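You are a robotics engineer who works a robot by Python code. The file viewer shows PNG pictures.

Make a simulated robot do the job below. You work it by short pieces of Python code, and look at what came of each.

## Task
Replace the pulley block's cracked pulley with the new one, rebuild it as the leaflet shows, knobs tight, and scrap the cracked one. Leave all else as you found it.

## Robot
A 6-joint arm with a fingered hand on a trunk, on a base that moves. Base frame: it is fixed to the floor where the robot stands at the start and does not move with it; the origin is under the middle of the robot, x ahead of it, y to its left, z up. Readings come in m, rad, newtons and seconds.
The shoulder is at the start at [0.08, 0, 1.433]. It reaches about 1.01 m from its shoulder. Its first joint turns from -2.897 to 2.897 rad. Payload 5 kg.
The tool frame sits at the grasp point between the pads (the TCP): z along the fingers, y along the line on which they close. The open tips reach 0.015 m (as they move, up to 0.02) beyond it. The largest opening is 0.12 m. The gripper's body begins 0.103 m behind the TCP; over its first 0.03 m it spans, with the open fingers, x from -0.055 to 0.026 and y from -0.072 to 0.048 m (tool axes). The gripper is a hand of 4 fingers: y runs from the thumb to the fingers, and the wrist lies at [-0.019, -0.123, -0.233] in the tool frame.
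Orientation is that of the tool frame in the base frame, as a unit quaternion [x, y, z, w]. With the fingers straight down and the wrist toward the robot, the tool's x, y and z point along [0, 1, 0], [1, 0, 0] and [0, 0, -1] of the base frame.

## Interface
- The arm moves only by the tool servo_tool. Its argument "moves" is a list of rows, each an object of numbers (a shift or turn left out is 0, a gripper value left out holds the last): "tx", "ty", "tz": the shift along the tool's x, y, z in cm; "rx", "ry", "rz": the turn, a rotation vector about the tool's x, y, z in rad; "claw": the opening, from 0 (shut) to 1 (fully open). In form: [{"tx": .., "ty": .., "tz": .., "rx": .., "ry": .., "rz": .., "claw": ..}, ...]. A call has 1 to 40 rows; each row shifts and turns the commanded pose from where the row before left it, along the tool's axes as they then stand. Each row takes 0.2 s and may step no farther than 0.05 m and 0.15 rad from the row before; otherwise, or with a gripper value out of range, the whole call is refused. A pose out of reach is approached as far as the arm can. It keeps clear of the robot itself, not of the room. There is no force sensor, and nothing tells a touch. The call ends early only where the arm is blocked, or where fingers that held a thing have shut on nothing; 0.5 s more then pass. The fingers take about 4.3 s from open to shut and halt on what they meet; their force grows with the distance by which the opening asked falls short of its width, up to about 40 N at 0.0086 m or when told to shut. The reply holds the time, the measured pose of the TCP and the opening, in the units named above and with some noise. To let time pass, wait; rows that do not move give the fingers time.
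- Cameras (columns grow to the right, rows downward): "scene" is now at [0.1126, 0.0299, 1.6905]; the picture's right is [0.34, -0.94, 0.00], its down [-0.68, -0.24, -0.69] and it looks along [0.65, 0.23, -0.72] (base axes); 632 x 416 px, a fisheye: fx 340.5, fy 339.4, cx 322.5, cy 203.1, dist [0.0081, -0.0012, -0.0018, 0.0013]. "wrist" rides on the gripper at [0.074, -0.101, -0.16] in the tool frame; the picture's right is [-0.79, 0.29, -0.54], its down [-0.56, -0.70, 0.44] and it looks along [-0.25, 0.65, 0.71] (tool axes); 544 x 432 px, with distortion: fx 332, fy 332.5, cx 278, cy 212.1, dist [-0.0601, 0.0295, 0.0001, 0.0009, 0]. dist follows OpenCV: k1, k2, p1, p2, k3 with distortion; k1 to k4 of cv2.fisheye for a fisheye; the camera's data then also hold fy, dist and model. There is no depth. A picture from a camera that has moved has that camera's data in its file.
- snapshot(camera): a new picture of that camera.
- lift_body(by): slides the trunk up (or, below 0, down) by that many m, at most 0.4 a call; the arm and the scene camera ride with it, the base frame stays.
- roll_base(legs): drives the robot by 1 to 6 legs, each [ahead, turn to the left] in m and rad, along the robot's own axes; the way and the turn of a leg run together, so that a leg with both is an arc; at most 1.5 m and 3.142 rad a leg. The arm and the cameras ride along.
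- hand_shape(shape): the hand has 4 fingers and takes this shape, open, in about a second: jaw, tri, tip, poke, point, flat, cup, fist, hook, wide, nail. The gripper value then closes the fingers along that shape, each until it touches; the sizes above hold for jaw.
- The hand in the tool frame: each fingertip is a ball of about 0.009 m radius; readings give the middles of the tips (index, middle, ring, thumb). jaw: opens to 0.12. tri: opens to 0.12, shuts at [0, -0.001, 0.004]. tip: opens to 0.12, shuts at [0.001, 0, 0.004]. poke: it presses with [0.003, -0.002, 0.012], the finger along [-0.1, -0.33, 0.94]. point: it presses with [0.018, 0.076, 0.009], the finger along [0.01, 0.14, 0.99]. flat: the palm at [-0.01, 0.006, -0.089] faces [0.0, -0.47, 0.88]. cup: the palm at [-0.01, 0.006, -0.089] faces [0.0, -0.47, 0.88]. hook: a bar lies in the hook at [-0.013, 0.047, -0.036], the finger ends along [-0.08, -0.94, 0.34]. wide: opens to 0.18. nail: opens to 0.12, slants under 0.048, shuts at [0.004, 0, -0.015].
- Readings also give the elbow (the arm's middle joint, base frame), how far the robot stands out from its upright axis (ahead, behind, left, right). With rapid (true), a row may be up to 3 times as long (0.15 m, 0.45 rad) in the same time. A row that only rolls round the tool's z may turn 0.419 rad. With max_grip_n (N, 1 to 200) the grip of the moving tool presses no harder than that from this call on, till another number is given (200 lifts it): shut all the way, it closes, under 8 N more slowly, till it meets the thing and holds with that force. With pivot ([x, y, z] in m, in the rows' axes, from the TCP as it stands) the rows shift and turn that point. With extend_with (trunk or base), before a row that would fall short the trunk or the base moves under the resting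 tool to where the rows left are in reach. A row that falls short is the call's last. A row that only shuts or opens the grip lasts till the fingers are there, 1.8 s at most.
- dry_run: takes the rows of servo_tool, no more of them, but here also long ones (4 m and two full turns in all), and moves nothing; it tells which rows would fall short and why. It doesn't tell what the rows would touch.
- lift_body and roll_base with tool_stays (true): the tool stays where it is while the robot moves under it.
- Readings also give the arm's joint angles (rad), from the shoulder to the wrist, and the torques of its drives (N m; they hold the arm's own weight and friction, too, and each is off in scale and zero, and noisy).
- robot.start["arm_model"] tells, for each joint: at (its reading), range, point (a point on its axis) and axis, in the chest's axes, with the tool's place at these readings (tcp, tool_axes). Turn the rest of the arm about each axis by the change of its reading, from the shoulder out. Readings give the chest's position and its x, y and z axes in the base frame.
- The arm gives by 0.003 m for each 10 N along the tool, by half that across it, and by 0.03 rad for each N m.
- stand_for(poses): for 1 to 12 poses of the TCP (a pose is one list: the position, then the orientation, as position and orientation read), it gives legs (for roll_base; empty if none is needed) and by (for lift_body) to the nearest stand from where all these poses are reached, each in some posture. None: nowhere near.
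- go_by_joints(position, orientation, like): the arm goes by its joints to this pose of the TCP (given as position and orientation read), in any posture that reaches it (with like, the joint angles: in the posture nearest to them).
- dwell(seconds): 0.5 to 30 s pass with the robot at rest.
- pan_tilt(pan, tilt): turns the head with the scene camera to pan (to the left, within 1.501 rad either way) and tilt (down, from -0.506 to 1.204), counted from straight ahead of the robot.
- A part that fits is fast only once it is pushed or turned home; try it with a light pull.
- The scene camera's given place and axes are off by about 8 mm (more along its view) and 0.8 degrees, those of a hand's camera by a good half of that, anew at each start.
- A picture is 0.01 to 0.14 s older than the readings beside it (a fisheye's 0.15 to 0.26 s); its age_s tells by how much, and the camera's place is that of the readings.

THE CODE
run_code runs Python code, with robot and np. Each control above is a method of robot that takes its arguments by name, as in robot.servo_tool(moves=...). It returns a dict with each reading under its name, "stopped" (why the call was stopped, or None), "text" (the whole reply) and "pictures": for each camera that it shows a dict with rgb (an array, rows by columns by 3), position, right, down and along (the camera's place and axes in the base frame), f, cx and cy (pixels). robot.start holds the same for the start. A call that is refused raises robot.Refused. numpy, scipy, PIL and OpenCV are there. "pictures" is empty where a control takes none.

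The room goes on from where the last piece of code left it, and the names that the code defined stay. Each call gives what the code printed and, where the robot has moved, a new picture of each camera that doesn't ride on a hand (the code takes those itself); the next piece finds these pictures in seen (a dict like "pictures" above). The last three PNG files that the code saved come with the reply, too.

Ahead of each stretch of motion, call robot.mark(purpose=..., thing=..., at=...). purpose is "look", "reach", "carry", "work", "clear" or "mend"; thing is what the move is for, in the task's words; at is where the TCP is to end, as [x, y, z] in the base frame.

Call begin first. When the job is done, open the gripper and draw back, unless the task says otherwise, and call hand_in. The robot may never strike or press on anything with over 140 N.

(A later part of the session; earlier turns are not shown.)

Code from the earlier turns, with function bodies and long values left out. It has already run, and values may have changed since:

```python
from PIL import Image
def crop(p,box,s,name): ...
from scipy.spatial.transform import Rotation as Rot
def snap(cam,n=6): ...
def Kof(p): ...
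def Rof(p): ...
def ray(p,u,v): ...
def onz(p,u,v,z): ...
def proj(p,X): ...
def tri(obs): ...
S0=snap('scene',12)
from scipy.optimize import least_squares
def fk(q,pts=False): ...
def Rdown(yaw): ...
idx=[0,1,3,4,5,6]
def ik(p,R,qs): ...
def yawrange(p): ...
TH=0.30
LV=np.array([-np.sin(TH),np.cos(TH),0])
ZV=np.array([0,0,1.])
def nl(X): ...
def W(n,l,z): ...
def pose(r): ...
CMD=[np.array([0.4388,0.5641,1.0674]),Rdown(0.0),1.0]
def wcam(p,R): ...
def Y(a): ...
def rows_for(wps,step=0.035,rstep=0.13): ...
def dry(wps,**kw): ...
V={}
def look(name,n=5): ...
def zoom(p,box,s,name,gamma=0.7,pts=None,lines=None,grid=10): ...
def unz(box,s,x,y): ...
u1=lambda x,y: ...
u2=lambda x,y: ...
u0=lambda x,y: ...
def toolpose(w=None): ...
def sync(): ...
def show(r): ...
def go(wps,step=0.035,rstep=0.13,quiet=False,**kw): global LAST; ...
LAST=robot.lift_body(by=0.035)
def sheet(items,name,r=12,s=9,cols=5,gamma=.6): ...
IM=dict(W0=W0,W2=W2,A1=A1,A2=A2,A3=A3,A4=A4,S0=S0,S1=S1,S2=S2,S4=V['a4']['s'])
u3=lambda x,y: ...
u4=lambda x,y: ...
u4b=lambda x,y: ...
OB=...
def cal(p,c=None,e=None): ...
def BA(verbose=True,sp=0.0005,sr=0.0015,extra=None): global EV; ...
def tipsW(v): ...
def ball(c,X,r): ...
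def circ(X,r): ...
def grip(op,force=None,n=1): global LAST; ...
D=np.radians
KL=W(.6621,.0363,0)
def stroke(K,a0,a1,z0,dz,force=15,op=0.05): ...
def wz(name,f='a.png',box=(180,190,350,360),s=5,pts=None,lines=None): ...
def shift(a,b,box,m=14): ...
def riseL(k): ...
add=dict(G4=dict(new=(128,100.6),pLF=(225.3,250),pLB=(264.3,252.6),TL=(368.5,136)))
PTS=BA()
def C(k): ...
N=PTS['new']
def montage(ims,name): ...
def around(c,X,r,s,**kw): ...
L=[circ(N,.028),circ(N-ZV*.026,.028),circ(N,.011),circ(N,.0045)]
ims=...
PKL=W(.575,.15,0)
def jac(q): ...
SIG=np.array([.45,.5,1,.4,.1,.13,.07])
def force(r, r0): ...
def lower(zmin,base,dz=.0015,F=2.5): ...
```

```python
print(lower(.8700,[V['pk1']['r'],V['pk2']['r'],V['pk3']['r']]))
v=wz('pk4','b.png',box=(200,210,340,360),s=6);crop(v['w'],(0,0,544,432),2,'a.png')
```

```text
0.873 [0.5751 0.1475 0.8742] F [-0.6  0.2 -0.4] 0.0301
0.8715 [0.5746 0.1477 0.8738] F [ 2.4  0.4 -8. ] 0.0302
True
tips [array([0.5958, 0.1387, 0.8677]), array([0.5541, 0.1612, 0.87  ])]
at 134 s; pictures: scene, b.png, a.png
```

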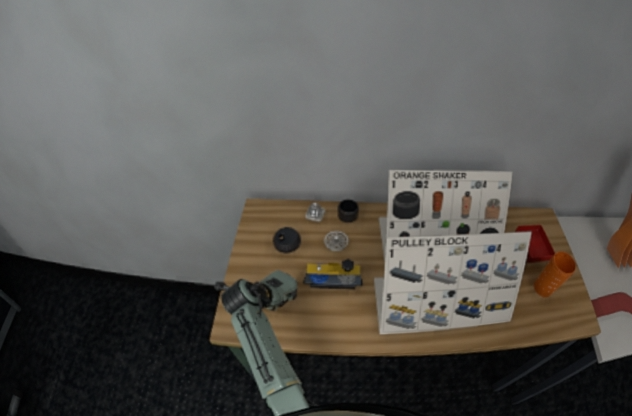

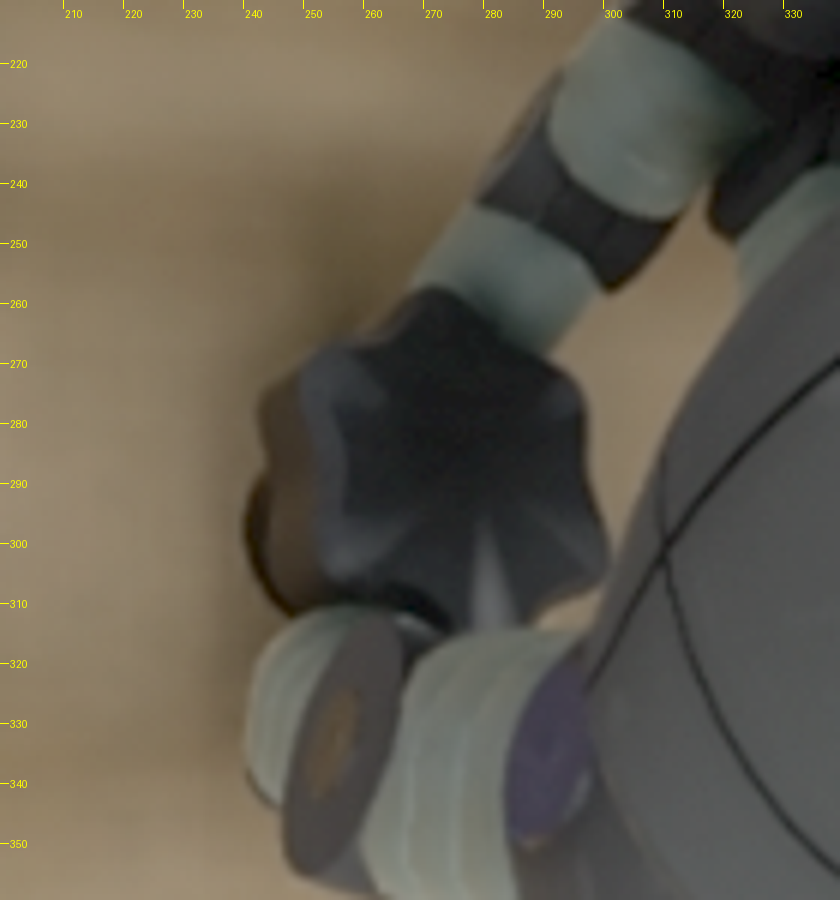

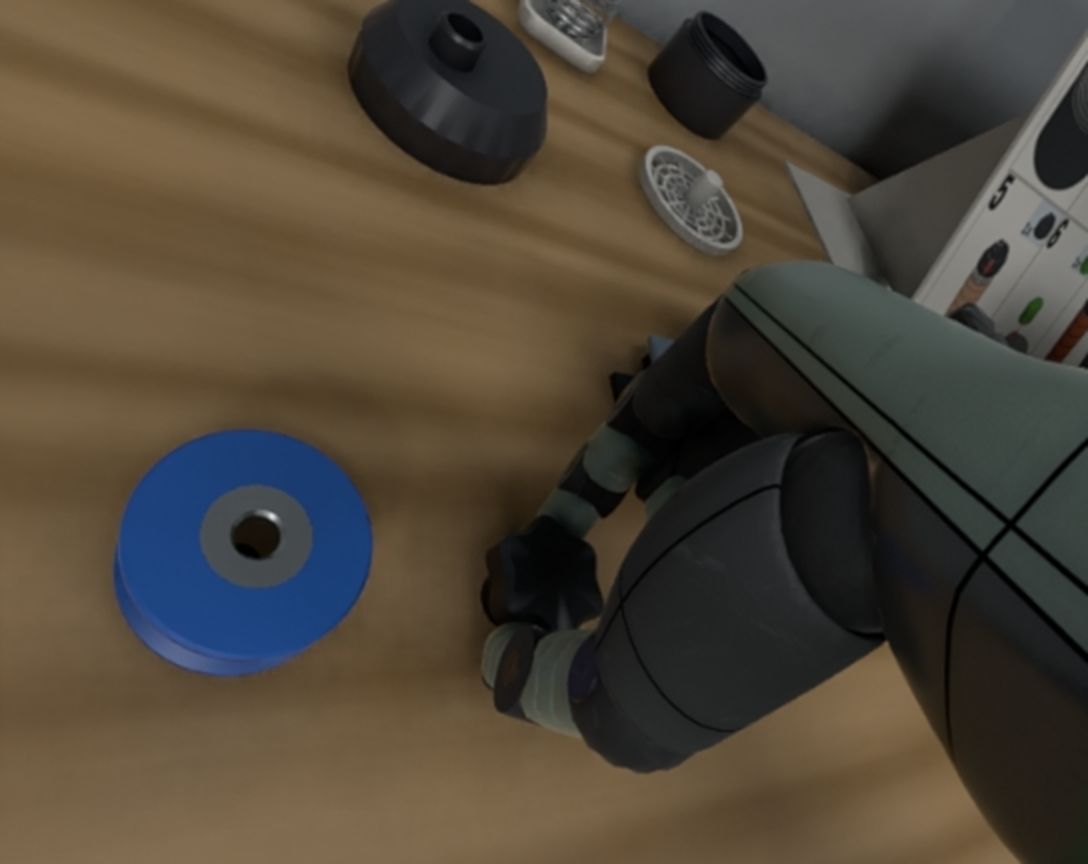

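```python
c=C('A4')
for u,v_ in [(298,136.7),(313.5,147.5),(317,163),(306,170)]:
    d=nl(onz(c,u,v_,PTS['kR'][2]-.002)-PTS['kR']);print(np.degrees(np.arctan2(d[1],d[0])),np.hypot(d[0],d[1]))
KR=W(.6616,-.0484,0)
robot.mark(purpose='clear',thing='left knob of the pulley block',at=(PKL+ZV*.92).tolist())
go([(PKL+ZV*.8725,None,.038)],quiet=True);grip(.05)
v=wz('pk5','b.png',box=(200,210,340,360),s=6)
robot.mark(purpose='reach',thing='right knob of the pulley block',at=(KR+ZV*.952).tolist())
go([(PKL+ZV*.92,None,.05,.025),(W(.59,.12,.965),Y(D(-50)),.05),(W(.63,.04,.985),Y(D(-75)),.05),(KR+LV*.015+ZV*.985,Y(D(-90)),.05),(KR+ZV*.972,Y(D(-93)),.05)],rstep=.14)
v=wz('r0',box=(160,190,340,400),s=5,pts=[PTS['kR']])
```

```text
-59.96117463115438 0.020063978722663002
-116.07444204636103 0.021639890235394563
-172.10705027050028 0.018949582546519374
122.2182922783174 0.019589768124759935
t 136.0 stop None nlz [0.5758 0.1492 0.8727] err mm [ 0.8 -0.8  0.2] roterr [-0.006 -0.004 -0.002] open 0.0492 
   tips [-0.0004, 0.0341, 0.0041] [0.0001, -0.0347, 0.0027] tq [0.1, 15.03, 0.2, 11.37, -1.02, 0.76, 0.17] q [-0.82, 0.147, 0.0, 1.492, -0.574, -1.323, 1.1]
tips [array([0.6051, 0.1317, 0.8688]), array([0.5458, 0.1667, 0.8698])]
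t 139.2 stop None nlz [ 0.6615 -0.0472  0.9725] err mm [-0.1  1.2  0.5] roterr [ 0.001 -0.005 -0.005] open 0.0492 
   tips [-0.0004, 0.0341, 0.0041] [0.0001, -0.0347, 0.0027] tq [0.18, 21.54, -0.09, 10.5, -1.34, -0.02, 0.07] q [-0.469, 0.529, 0.0, 1.215, -0.654, -1.84, 1.651]
tips [array([ 0.6592, -0.0812,  0.9683]), array([ 0.6636, -0.0126,  0.9699])]
at 139 s; pictures: scene, b.png, a.png
```

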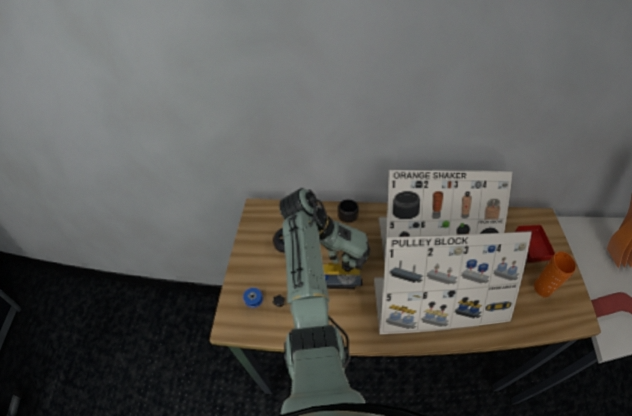

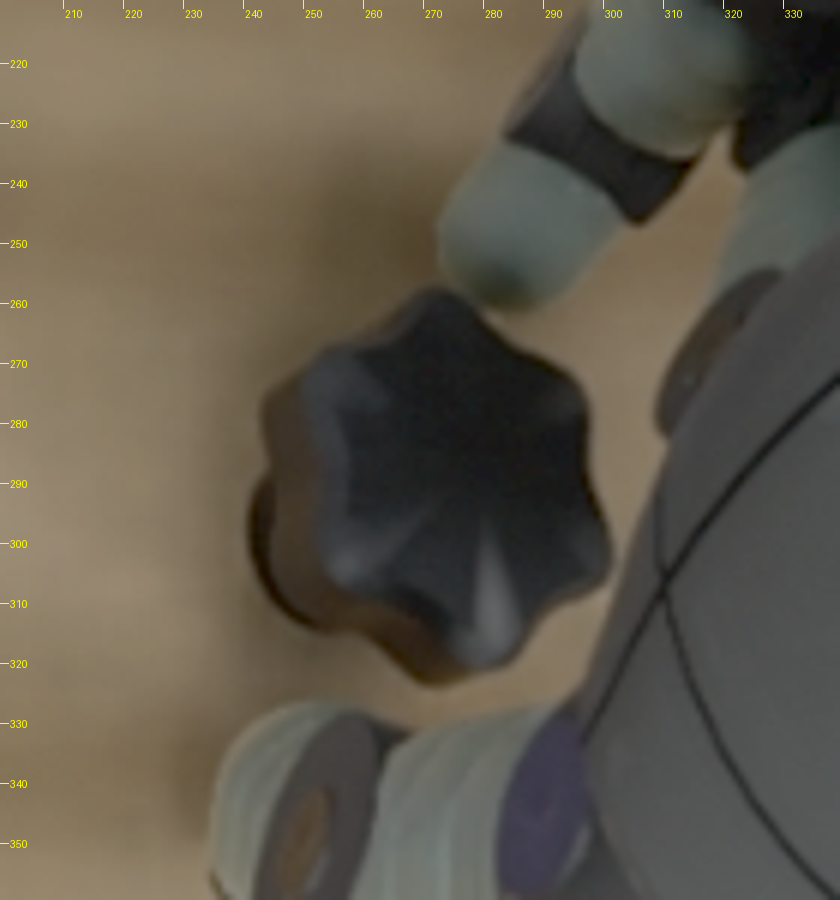

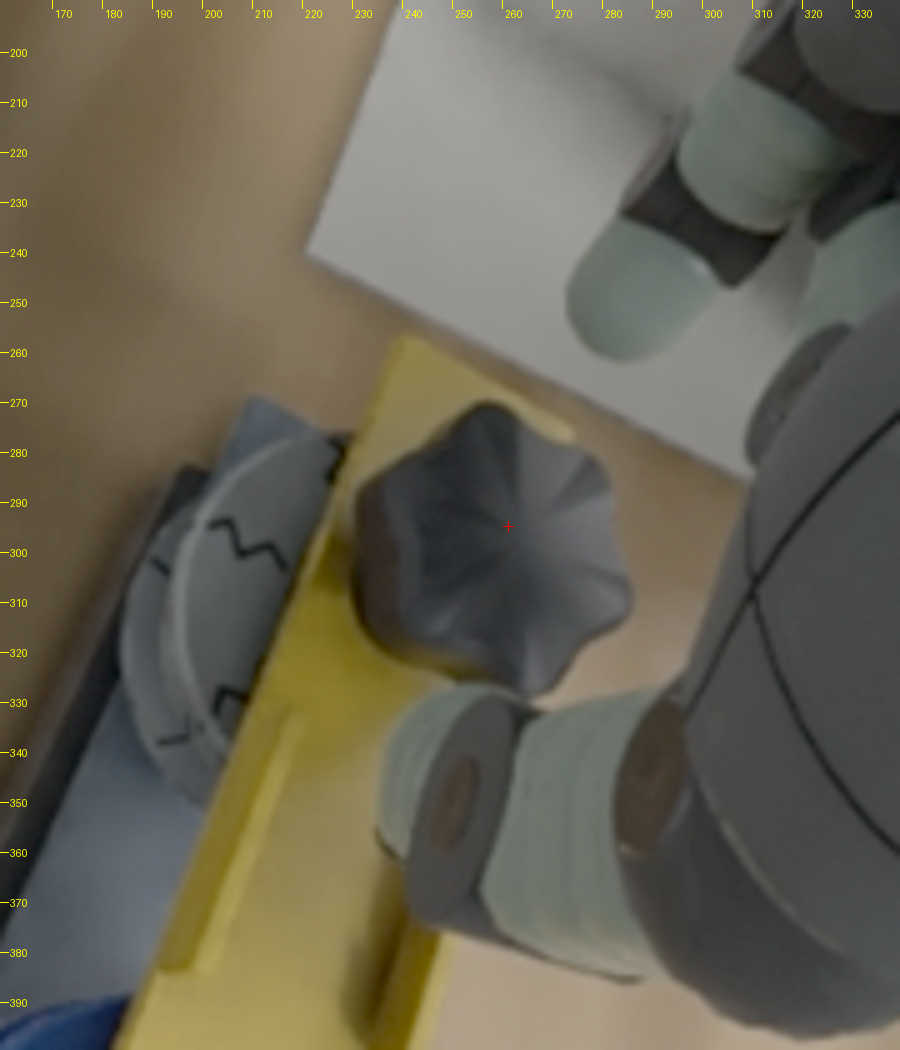

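```python
KR=W(.6614,-.0478,0)
go([(KR+ZV*.9515,Y(D(-88)),.046)],step=.012)
grip(0,35)
v=wz('r1','b.png',pts=[PTS['kR']])
robot.mark(purpose='work',thing='right knob of the pulley block',at=(KR+ZV*.952).tolist())
go([(KR+ZV*.9515,Y(D(-84)),0),(KR+ZV*.952,Y(D(-10)),0)],rstep=.14);turnR=78
v=wz('r2',pts=[PTS['kR']]);crop(v['s'],(250,150,450,350),5,'c.png')
```

```text
t 140.1 stop None nlz [ 0.6606 -0.0482  0.9528] err mm [-0.8 -0.4  1.3] roterr [ 0.     0.001 -0.006] open 0.0446 
   tips [0.0016, 0.0305, 0.0049] [0.0006, -0.0307, 0.0025] tq [0.59, 21.13, -0.01, 10.28, -1.19, 0.15, 0.08] q [-0.471, 0.496, 0.0, 1.211, -0.653, -1.766, 1.602]
t 141.6 stop None nlz [ 0.6605 -0.0479  0.9523] err mm [-0.9 -0.1  0.8] roterr [-0.002  0.002 -0.009] open 0.027 
   tips [0.0007, 0.0231, 0.0044] [0.0001, -0.0242, 0.0033] tq [-0.68, 22.11, -0.24, 10.99, -1.16, 0.34, 0.06] q [-0.471, 0.497, 0.0, 1.208, -0.654, -1.766, 1.606]
tips [array([ 0.6618, -0.071 ,  0.9479]), array([ 0.6599, -0.0237,  0.9489])]
t 144.5 stop None nlz [ 0.6601 -0.048   0.9536] err mm [-1.3 -0.2  1.6] roterr [ 0.001 -0.004 -0.   ] open 0.0259 
   tips [0.0007, 0.0231, 0.0044] [0.0001, -0.0242, 0.0033] tq [1.86, 17.25, -0.05, 11.5, -0.63, 1.46, -0.12] q [-0.25, 0.208, 0.0, 1.646, -0.08, -1.208, 0.129]
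tips [array([ 0.683 , -0.0513,  0.9493]), array([ 0.6363, -0.0437,  0.9502])]
at 144 s; pictures: scene, b.png, a.png, c.png
```

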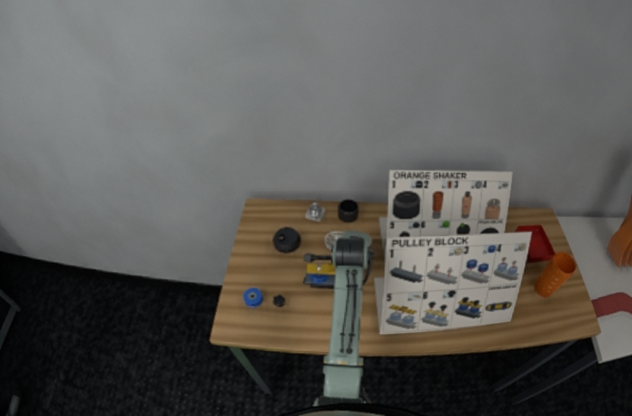

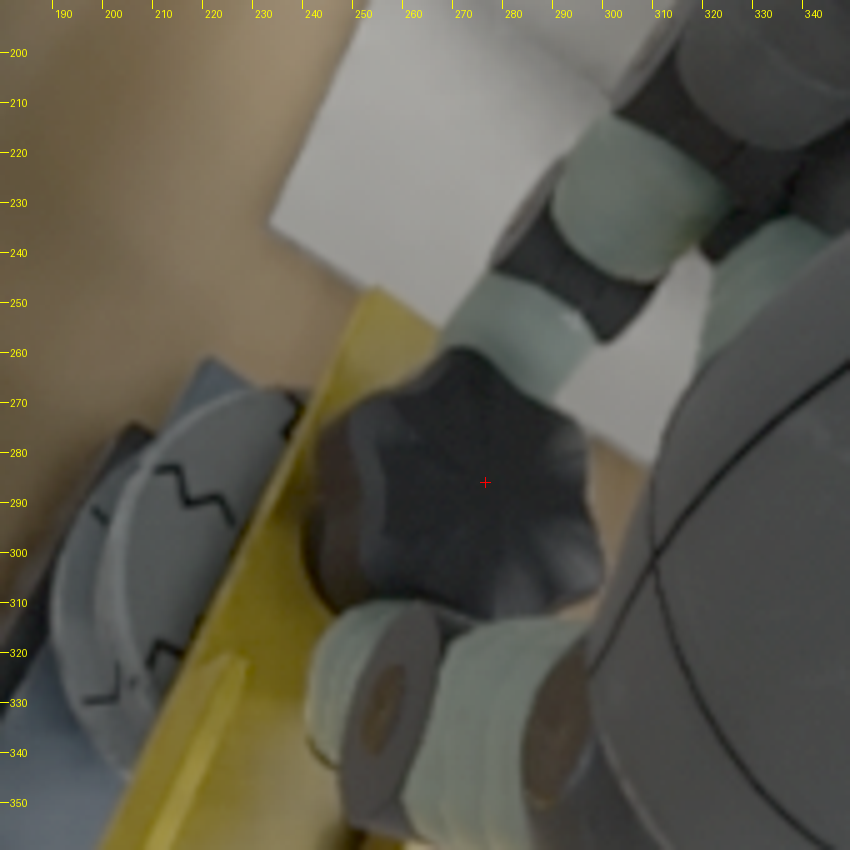

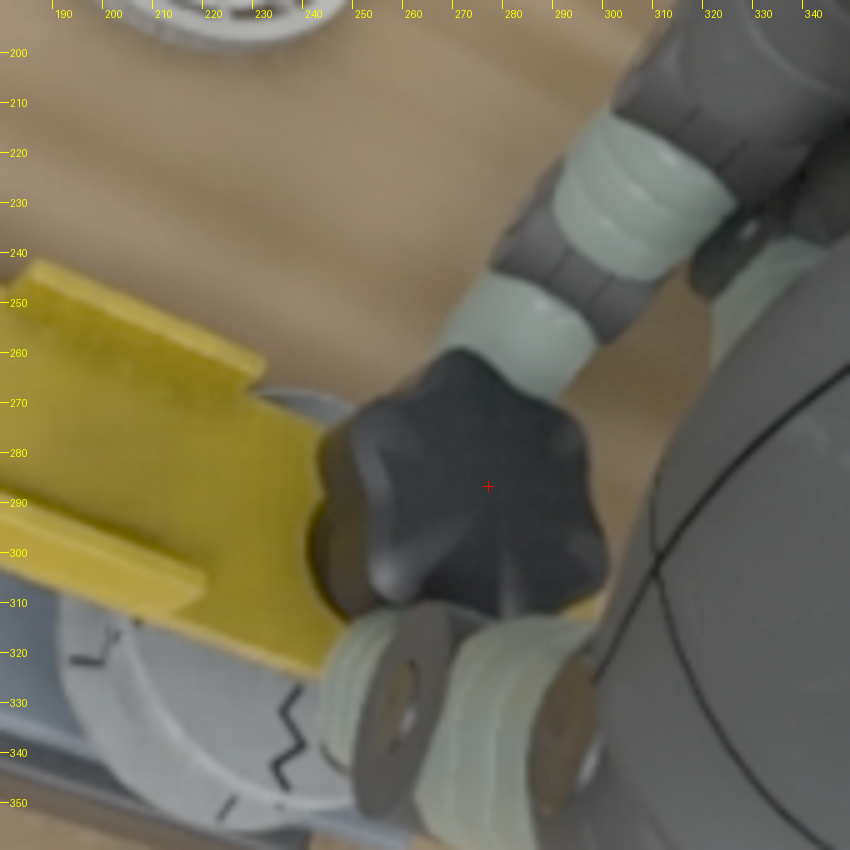

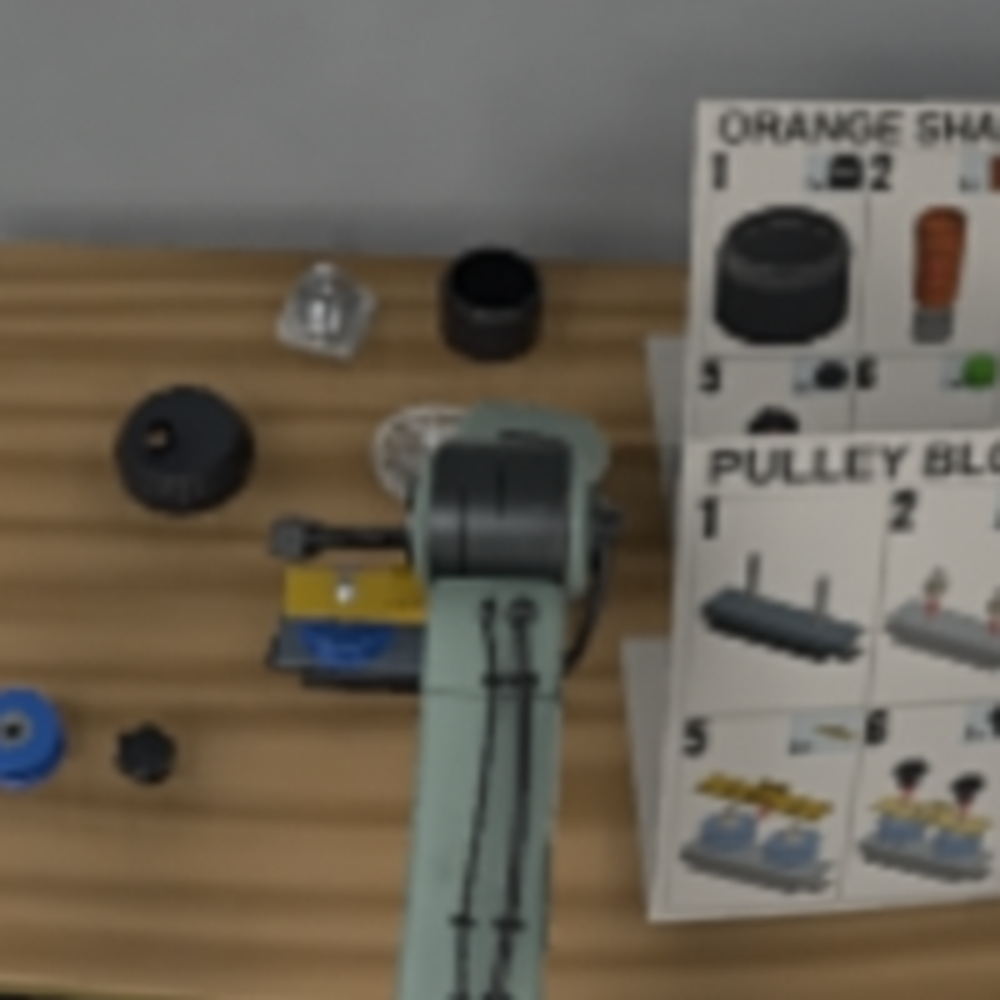

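```python
def grip(op,force=None,n=1,quiet=False):
    global LAST
    kw={} if force is None else dict(max_grip_n=force)
    LAST=robot.servo_tool(moves=[dict(claw=op/.12)]*n,**kw);CMD[2]=op/.12
    if not quiet or LAST['stopped']: show(LAST)
    return LAST
def stroke(K,a0,a1,z0,dz,frc=15,op=0.048):
    a_=np.degrees(np.arctan2(CMD[1][1,1],CMD[1][0,1])-TH)
    r0=grip(op,quiet=True)
    go([(K+ZV*(z0+CMD[0][2])/2,Y(D((a0+a_)/2)),op),(K+ZV*z0,Y(D(a0)),op)],rstep=.148,quiet=True)
    r1=grip(0,frc,quiet=True)
    assert .024<r1['opening']<.0345,r1['text']
    r=go([(K+ZV*(z0+dz/2),Y(D((a0+a1)/2)),0),(K+ZV*(z0+dz),Y(D(a1)),0)],rstep=.148,quiet=True)
    f=force(r,r0);print('grip',nl(np.array(r1['position'])),r1['opening'],'end',nl(np.array(r['position'])),r['opening'],'F',f.round(1),'tq',r['joint torques'][4:],r0['joint torques'][4:],'tipx',r['fingertips'][0][0],r['fingertips'][3][0])
    return r,f
def riseR(k):
    a,b=V['r2']['w'],V[k]['w'];d=shift(a,b,(240,262,270,305))-shift(a,b,(195,315,240,356));return d,d@np.array([.9,-.5])/1.06
KR=W(.6614,-.0478,0)
for i in range(5):
    r,f=stroke(KR,-130,-10,.9505+turnR/360*.0013,.003);turnR+=120
    v=look('gR%d'%turnR,3);d,h=riseR('gR%d'%turnR);print(turnR,d,h)
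zoom(v['w'],(180,190,350,360),5,'a.png',.55)
```

```text
grip [ 0.6595 -0.0498  0.9498] 0.0308 end [ 0.6614 -0.0485  0.95  ] 0.0287 F [-4.  -3.3  4.8] tq [-1.0, 1.09, -0.19] [-0.15, 1.31, 0.05] tipx 0.0011 -0.0001
198 [0.1367 0.4434] -0.09310213743515733
grip [ 0.6589 -0.0499  0.9521] 0.0312 end [ 0.6615 -0.0491  0.9528] 0.0295 F [-4.9 -2.8  4. ] tq [-0.79, 0.81, -0.2] [-0.05, 1.38, 0.1] tipx 0.0011 0.0021
318 [ 0.9412 -0.0129] 0.8052124251734536
grip [ 0.6599 -0.0493  0.9499] 0.0333 end [ 0.661  -0.0483  0.9519] 0.0318 F [-6.6 -3.1  7.2] tq [-0.82, 0.83, -0.12] [-0.02, 1.35, 0.06] tipx 0.0007 0.0001
438 [ 1.1251 -0.4605] 1.172504019484205
grip [ 0.6609 -0.0497  0.949 ] 0.0321 end [ 0.6611 -0.0474  0.9512] 0.0321 F [-4.2 -4.9  7.6] tq [-1.42, 1.44, -0.08] [-0.06, 1.39, 0.1] tipx 0.0002 0.0
558 [ 2.0866 -0.8609] 2.177775086799883
grip [ 0.6606 -0.0489  0.9513] 0.0302 end [ 0.6614 -0.0479  0.9527] 0.0281 F [-4.8 -3.   4.2] tq [-0.79, 0.99, -0.15] [-0.03, 1.48, 0.03] tipx 0.0014 0.0006
678 [ 1.8686 -0.6092] 1.8739019782405415
at 201 s; pictures: scene, a.png
```

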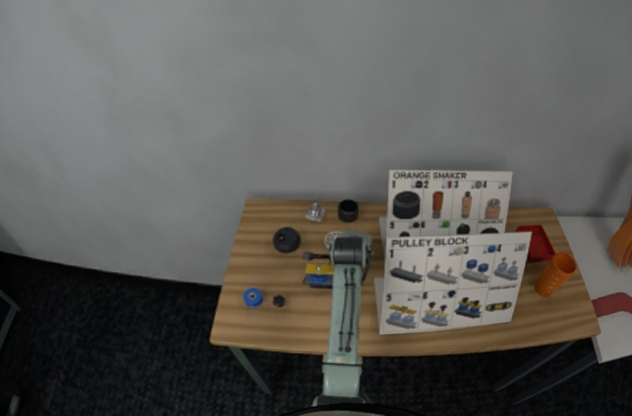

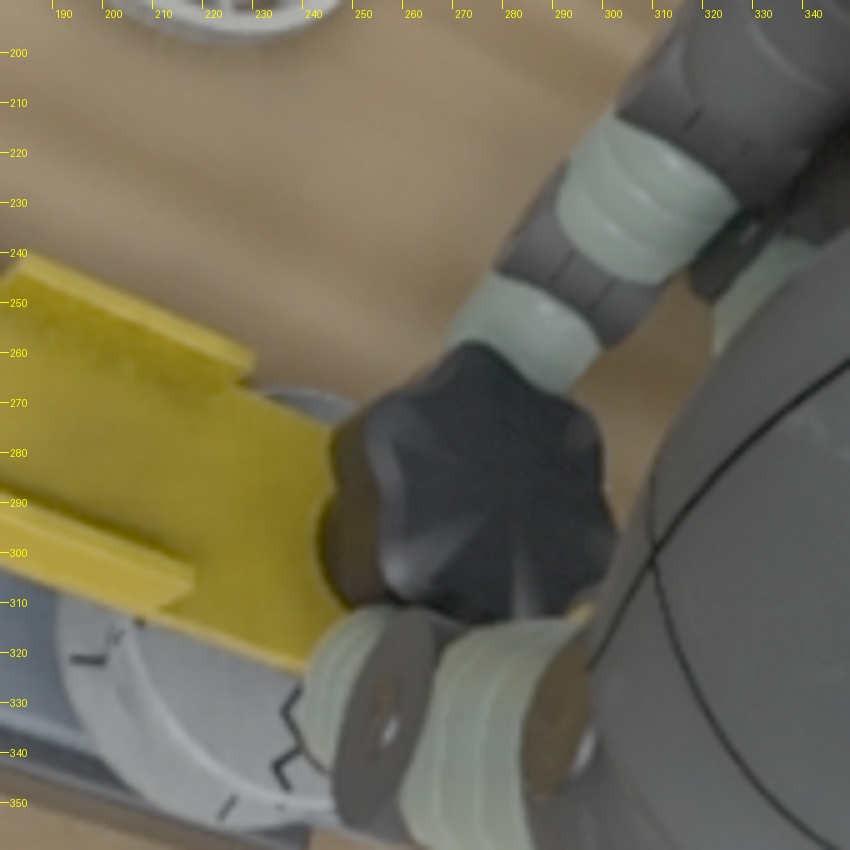

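```python
KR=W(.6621,-.0473,0)
for i in range(8):
    r,f=stroke(KR,-130,-10,.9505+turnR/360*.0013,.003);turnR+=120
    v=look('gR%d'%turnR,3);d,h=riseR('gR%d'%turnR);print(turnR,d,h)
    if (f[2]<2 and turnR>1100) or h>(turnR-78)/360*1.25+1.2: break
zoom(v['w'],(180,190,350,360),5,'a.png',.55)
```

```text
grip [ 0.661  -0.0482  0.9518] 0.0289 end [ 0.6604 -0.0491  0.9536] 0.0301 F [ 0.8 -0.2  5.2] tq [0.04, 2.17, 0.2] [0.01, 1.33, 0.04] tipx 0.0015 0.0018
798 [ 2.4898 -1.3961] 2.7724771120778797
grip [ 0.6595 -0.0459  0.95  ] 0.0311 end [ 0.6589 -0.0501  0.952 ] 0.0297 F [2.3 4.6 5.4] tq [1.27, 2.58, 0.32] [-0.04, 1.42, 0.11] tipx 0.001 -0.0049
918 [ 1.4723 -1.7545] 2.077645356942601
grip [ 0.6604 -0.0505  0.9519] 0.0316 end [ 0.6616 -0.0487  0.9519] 0.0295 F [-3.3 -2.5  8.4] tq [-0.71, 1.64, 0.04] [-0.06, 1.37, 0.13] tipx 0.0004 0.001
1038 [ 3.4784 -1.4373] 3.6313618563185885
grip [ 0.6604 -0.0497  0.9493] 0.029 end [ 0.66   -0.0487  0.9527] 0.0254 F [-3.1 -2.1  8.7] tq [-0.58, 1.91, 0.02] [0.03, 1.36, 0.11] tipx 0.001 0.0002
1158 [ 3.5198 -2.0635] 3.9618745966340017
grip [ 0.6599 -0.0497  0.9496] 0.032 end [ 0.6609 -0.0486  0.951 ] 0.0308 F [-1.9  2.2  6.4] tq [0.58, 1.61, 0.11] [0.03, 1.33, -0.07] tipx 0.0024 -0.0003
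1278 [ 3.7352 -2.0497] 4.1382021790387915
grip [ 0.6599 -0.0496  0.95  ] 0.0276 end [ 0.6617 -0.0492  0.9506] 0.0276 F [-4.9 -0.2 11.2] tq [-0.01, 1.78, 0.01] [0.01, 1.42, 0.07] tipx 0.0005 0.0012
1398 [ 4.0417 -2.6081] 4.66186845850832
grip [ 0.6584 -0.0498  0.9498] 0.029 end [ 0.6598 -0.0503  0.9541] 0.0189 F [-0.6  0.1  2.1] tq [0.0, 1.44, 0.17] [-0.03, 1.32, 0.04] tipx 0.0031 0.0021
1518 [14.2129 -5.8965] 14.848927359254855
at 278 s; pictures: scene, a.png
```

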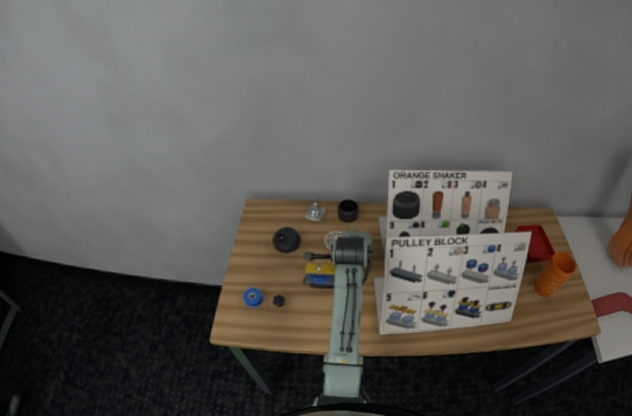

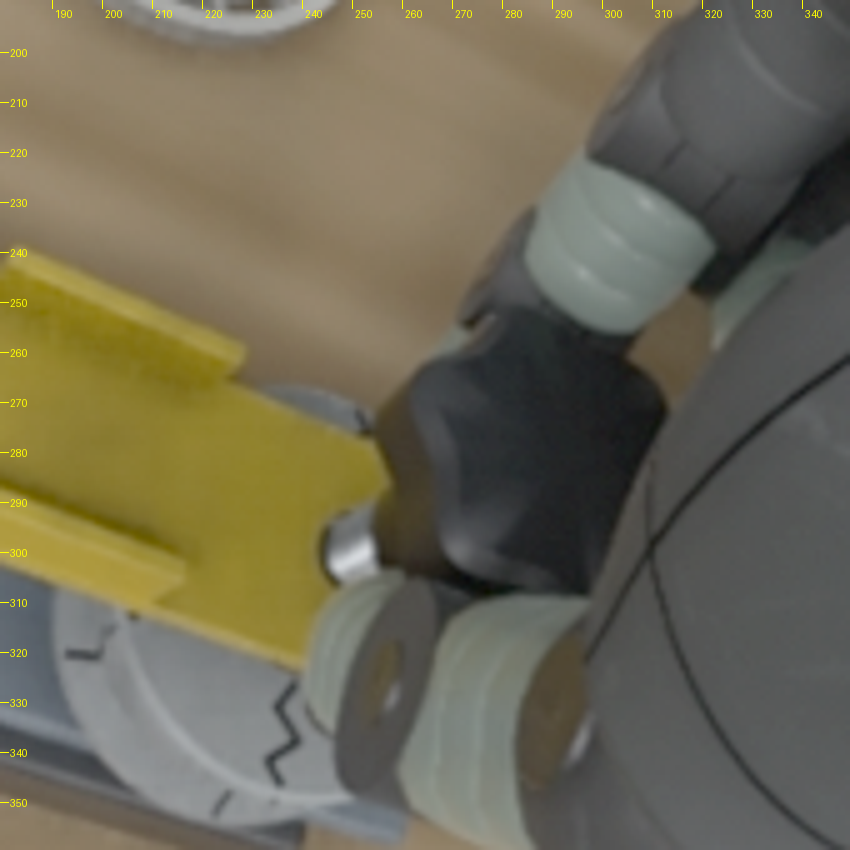

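```python
v=look('r3',8);print(LAST['text'])
def toolcam(w):
    # calibrated camera in the tool frame
    c=wcam(np.zeros(3),np.eye(3));c['rgb']=w['rgb'];return cal(c)
def knobwire(top,rv,ph):
    R=Rot.from_rotvec(rv).as_matrix();t=np.linspace(0,2*np.pi,97);out=[]
    for z,r in [(.003,.0182-.0018*np.cos(6*(t-ph-np.pi/2))),(.011,.0182-.0018*np.cos(6*(t-ph-np.pi/2))),(.029,.0095+0*t)]:
        out.append(np.array(top)+np.c_[r*np.cos(t),r*np.sin(t),z+0*t]@R.T)
    out.append(np.array(top)+np.array([[0,0,0],[0,0,.029]])@R.T);return out
a=zoom(toolcam(V['pk5']['w']),(230,240,320,330),6,None,.45,lines=knobwire([0,0,0.0005],[0,0,0],0))
b=zoom(toolcam(v['w']),(230,240,320,330),6,None,.45,lines=knobwire([-.001,0,-.009],[0,0,0],0))
montage([a,b],'a.png');zoom(v['w'],(230,230,330,330),9,'b.png',.4)
```

```text
clock: 278.0
position: [0.6452, 0.1469, 0.9541]
orientation: [0.664, 0.748, 0.001, 0.004]
opening: 0.0189
shape: tip
fingertips: [[0.0031, 0.0126, 0.0038], [-0.0125, -0.0032, -0.0698], [-0.033, -0.0044, -0.0781], [0.0021, -0.0216, 0.0025]]
joint angles: [-0.253, 0.206, 0.0, 1.651, -0.089, -1.21, 0.138]
joint torques: [0.61, 16.69, 0.4, 11.95, 0.0, 1.44, 0.17]
elbow: [0.1963, 0.03, 1.1266]
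joints allow a turn about the tool's z of: [2.269, -2.269]
trunk travel left (down, up): [-0.797, 0.043]
robot x, y, heading: [0.002, 0.0005, -0.002]
stands out: [0.698, 0.296, 0.338, 0.338]
chest position: [0.0007, 0.0003, 1.5171]
chest axes: [[1.0, 0.0, 0.0], [0.0, 1.0, 0.0], [0.0, 0.0, 1.0]]
head pan, tilt: [0.344, 0.805]
at 278 s; pictures: a.png, b.png
```

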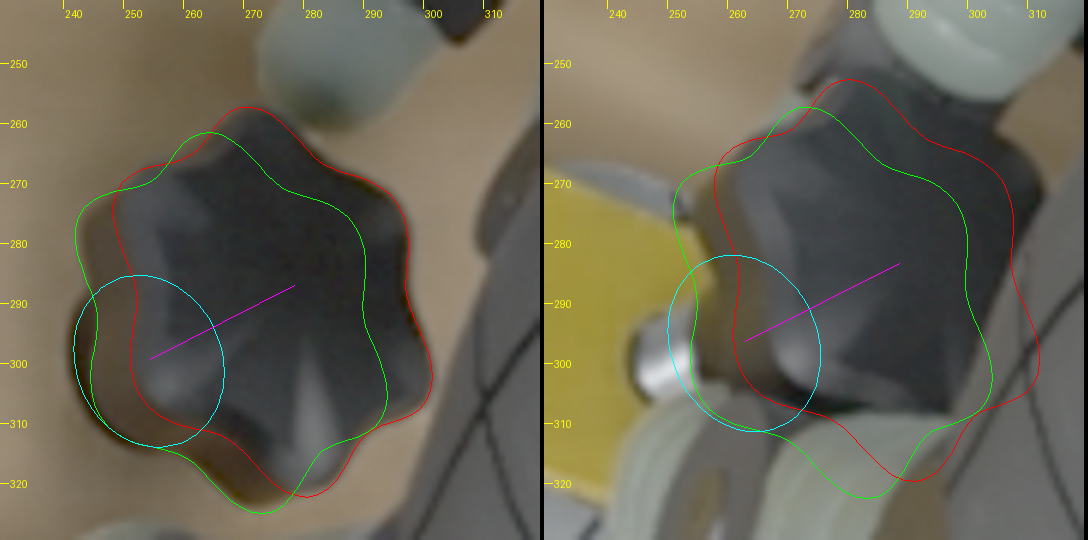

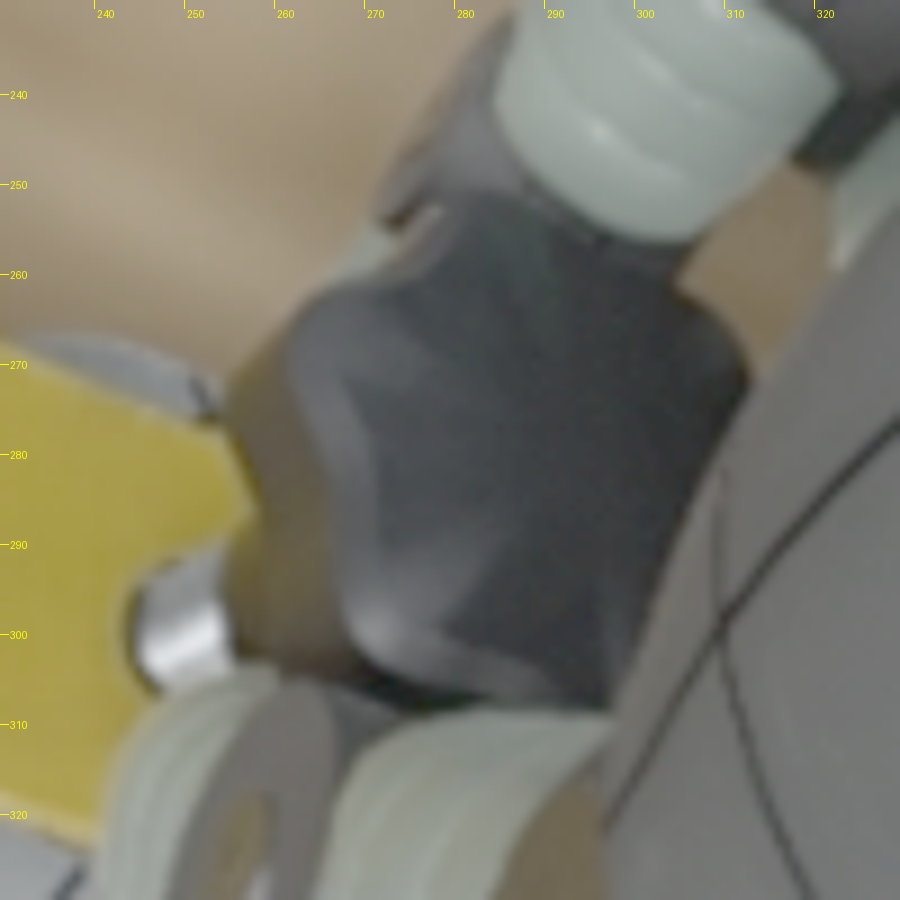

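```python
tc=toolcam(V['r3']['w'])
ringpts={0:[(283,251),(313,271),(309,263.8),(305,261.3),(267.5,298),(272,303.8),(262,268),(266,262),(279,305.5)],1:[(254.5,275),(258,267.5),(258.3,285)],2:[(254.2,293),(255.2,300)]}
def pdist(P,q):
    a=P[:-1];b=P[1:];t=np.clip(((q-a)*(b-a)).sum(1)/((b-a)**2).sum(1),0,1);return np.linalg.norm(a+t[:,None]*(b-a)-q,axis=1).min()
def f(x):
    Wi=knobwire(x[:3],[x[3],x[4],0],x[5]);res=[pdist(proj(tc,Wi[k]),np.array(q)) for k in ringpts for q in ringpts[k]]
    ax=Wi[3];m=ax[0]+(ax[1]-ax[0])*.62
    return np.r_[res,(m[0]-.002)/.002,(m[1]+.0045)/.0015]
s=least_squares(f,[-.001,-.002,-.012,0,0,.15],x_scale=[1e-3]*3+[.05]*3);print(s.x,s.fun.round(1))
zoom(tc,(230,230,330,330),9,'b.png',.4,lines=knobwire(s.x[:3],[s.x[3],s.x[4],0],s.x[5]));KX=s.x
```

```text
[ 0.0013 -0.0029 -0.0193  0.0769 -0.0478 -0.0339] [ 1.   0.1  0.4  0.7  0.5  0.2  0.4  0.7  1.   0.   0.1  0.2  0.5  0.2
 -0.8  0.1]
at 278 s; pictures: b.png
```

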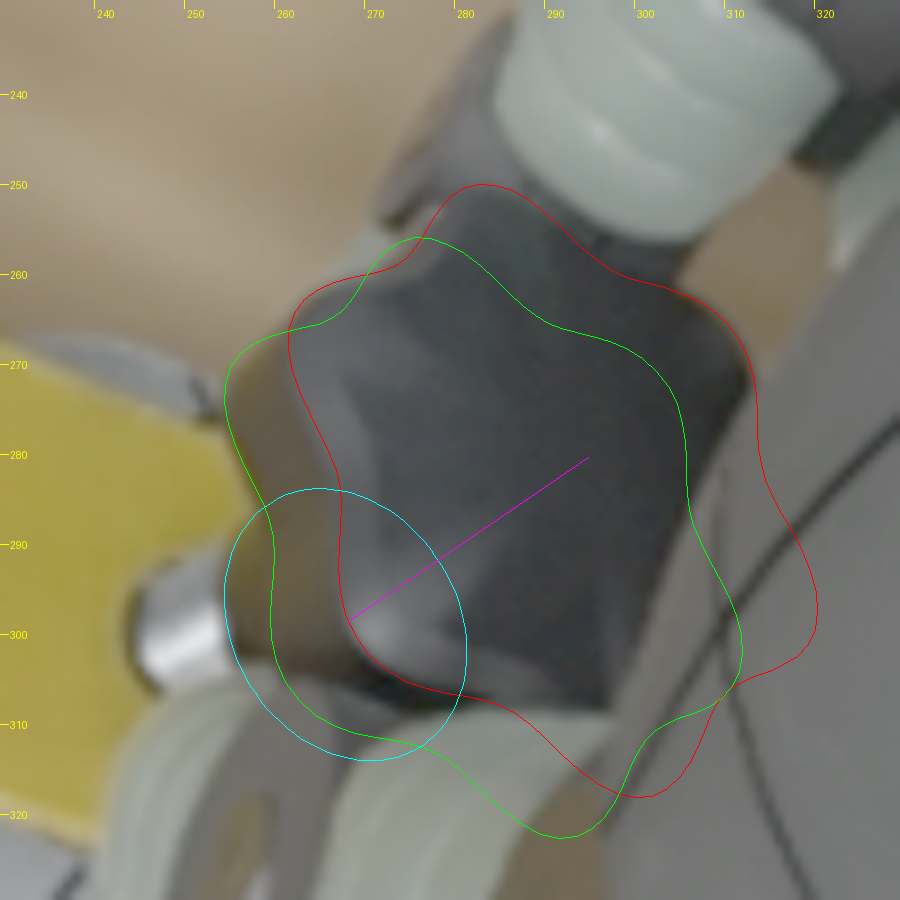

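```python
print(nl(onz(cal(S0),202,326,.843)),nl(onz(cal(S0),300,341,.843)))
PKR=W(.497,.165,0)
robot.mark(purpose='carry',thing='right knob of the pulley block',at=(PKR+ZV*.86).tolist())
go([(KR+ZV*.975,None,0,.01),(W(.63,-.01,.975),Y(D(-15)),0),(W(.53,.125,.93),Y(D(-35)),0),(PKR+ZV*.885,Y(D(-40)),0,.025),(PKR+ZV*.866,None,0,.01)])
v=wz('pr1',box=(220,220,340,360),s=6)
print(lower(.855,[LAST]))
v=wz('pr2','b.png',box=(220,220,340,360),s=6);crop(v['w'],(0,0,544,432),2,'c.png')
```

```text
[0.4441 0.3436 0.843 ] [0.4279 0.071  0.843 ]
t 281.3 stop None nlz [0.496  0.1644 0.8648] err mm [-1.  -0.6 -1.2] roterr [-0.002 -0.004 -0.007] open 0.0202 
   tips [0.0022, 0.0135, 0.0039] [0.0034, -0.0222, 0.0033] tq [-1.27, 9.6, 0.15, 7.2, 0.22, 0.51, 0.11] q [-0.979, 0.054, 0.0, 1.58, -0.637, -1.51, 1.386]
tips [array([0.5078, 0.1573, 0.8609]), array([0.4814, 0.1814, 0.8614])]
0.8645 [0.4962 0.1641 0.8649] F [ 0.7  1.2 -3.6] 0.0185
True
tips [array([0.508 , 0.1572, 0.8609]), array([0.4818, 0.1804, 0.8619])]
at 282 s; pictures: scene, a.png, b.png, c.png
```

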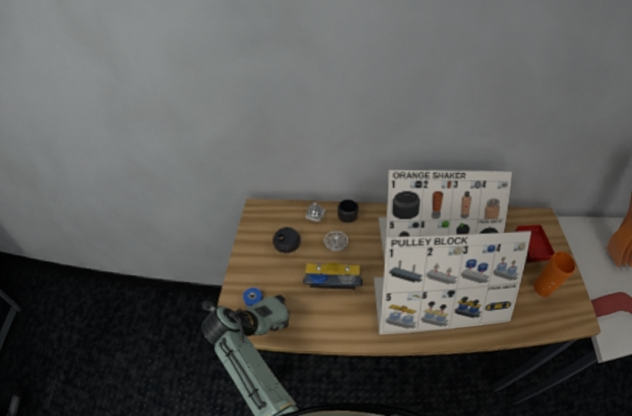

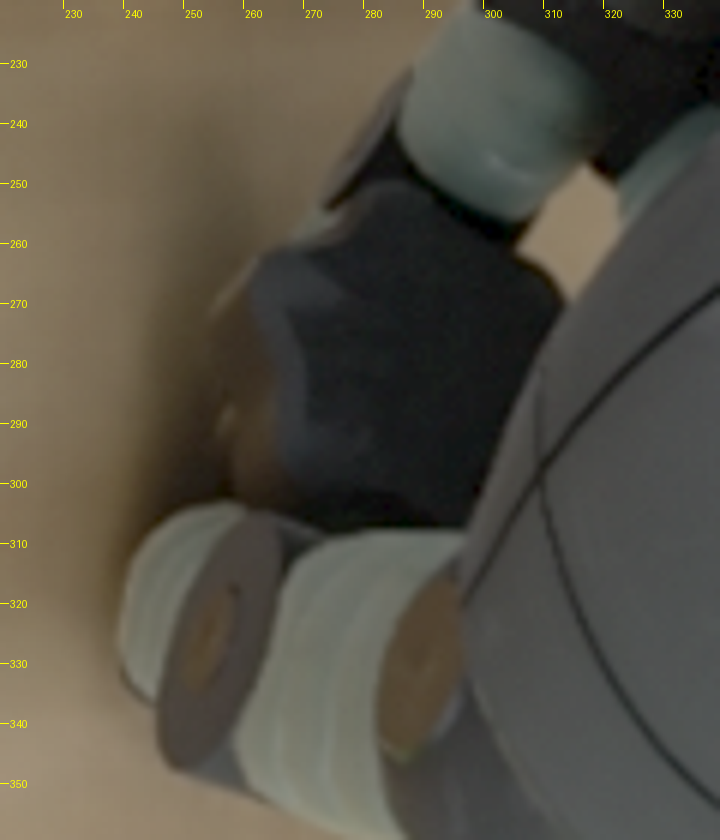

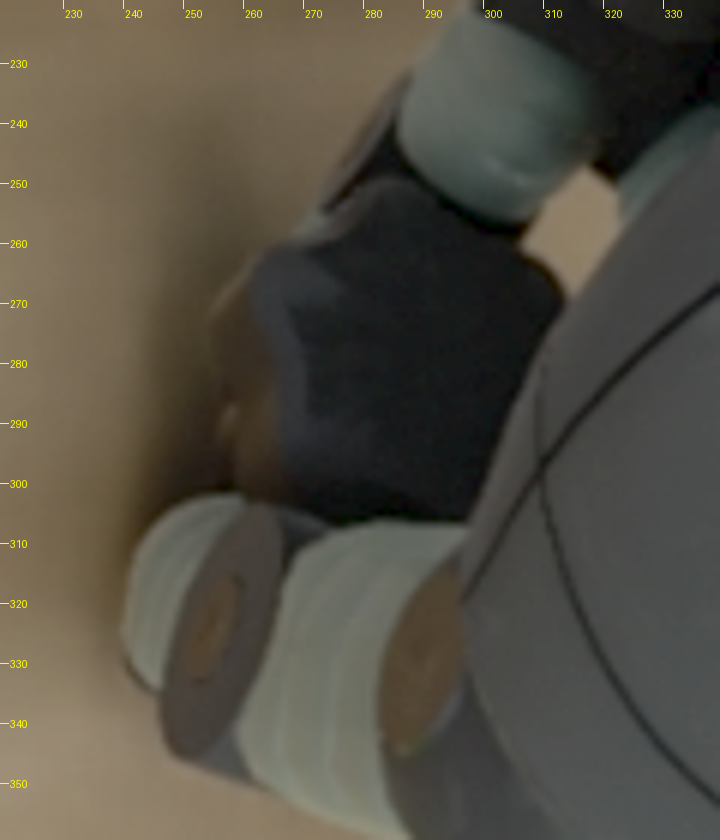

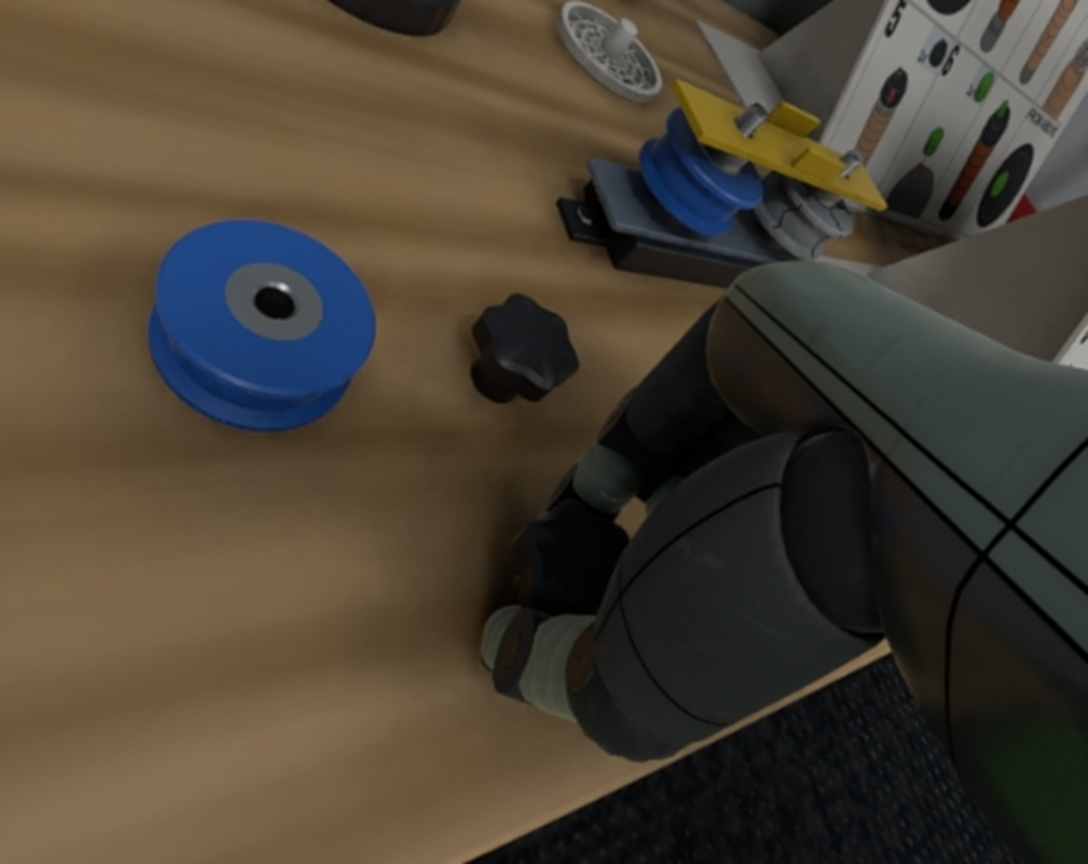

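```python
robot.mark(purpose='clear',thing='right knob of the pulley block',at=(PKR+ZV*.92).tolist())
go([(CMD[0]+ZV*.004,None,0)])
rows=[dict(claw=o/.12) for o in [.021,.0245,.028,.0315,.035,.04,.052]]
LAST=robot.servo_tool(moves=rows);CMD[2]=.052/.12;show(LAST)
v=wz('pr3','b.png',box=(220,220,340,360),s=6)
```

```text
t 282.3 stop None nlz [0.4961 0.1646 0.865 ] err mm [-0.9 -0.4 -3.5] roterr [-0.003 -0.003 -0.008] open 0.0187 
   tips [0.0022, 0.0135, 0.0039] [0.0029, -0.0215, 0.0027] tq [-0.53, 11.03, 0.5, 9.01, -0.26, 0.59, 0.04] q [-0.981, 0.056, 0.0, 1.581, -0.639, -1.513, 1.386]
t 284.8 stop None nlz [0.4964 0.1654 0.8652] err mm [-0.6  0.4 -3.3] roterr [-0.002 -0.002 -0.006] open 0.0604 
   tips [0.0008, 0.0399, 0.0036] [0.0008, -0.0387, 0.0029] tq [-0.63, 9.92, 0.08, 9.27, -0.92, 0.27, 0.07] q [-0.979, 0.056, 0.0, 1.581, -0.634, -1.513, 1.381]
tips [array([0.5273, 0.1402, 0.8616]), array([0.4674, 0.1911, 0.8622])]
at 285 s; pictures: scene, b.png
```

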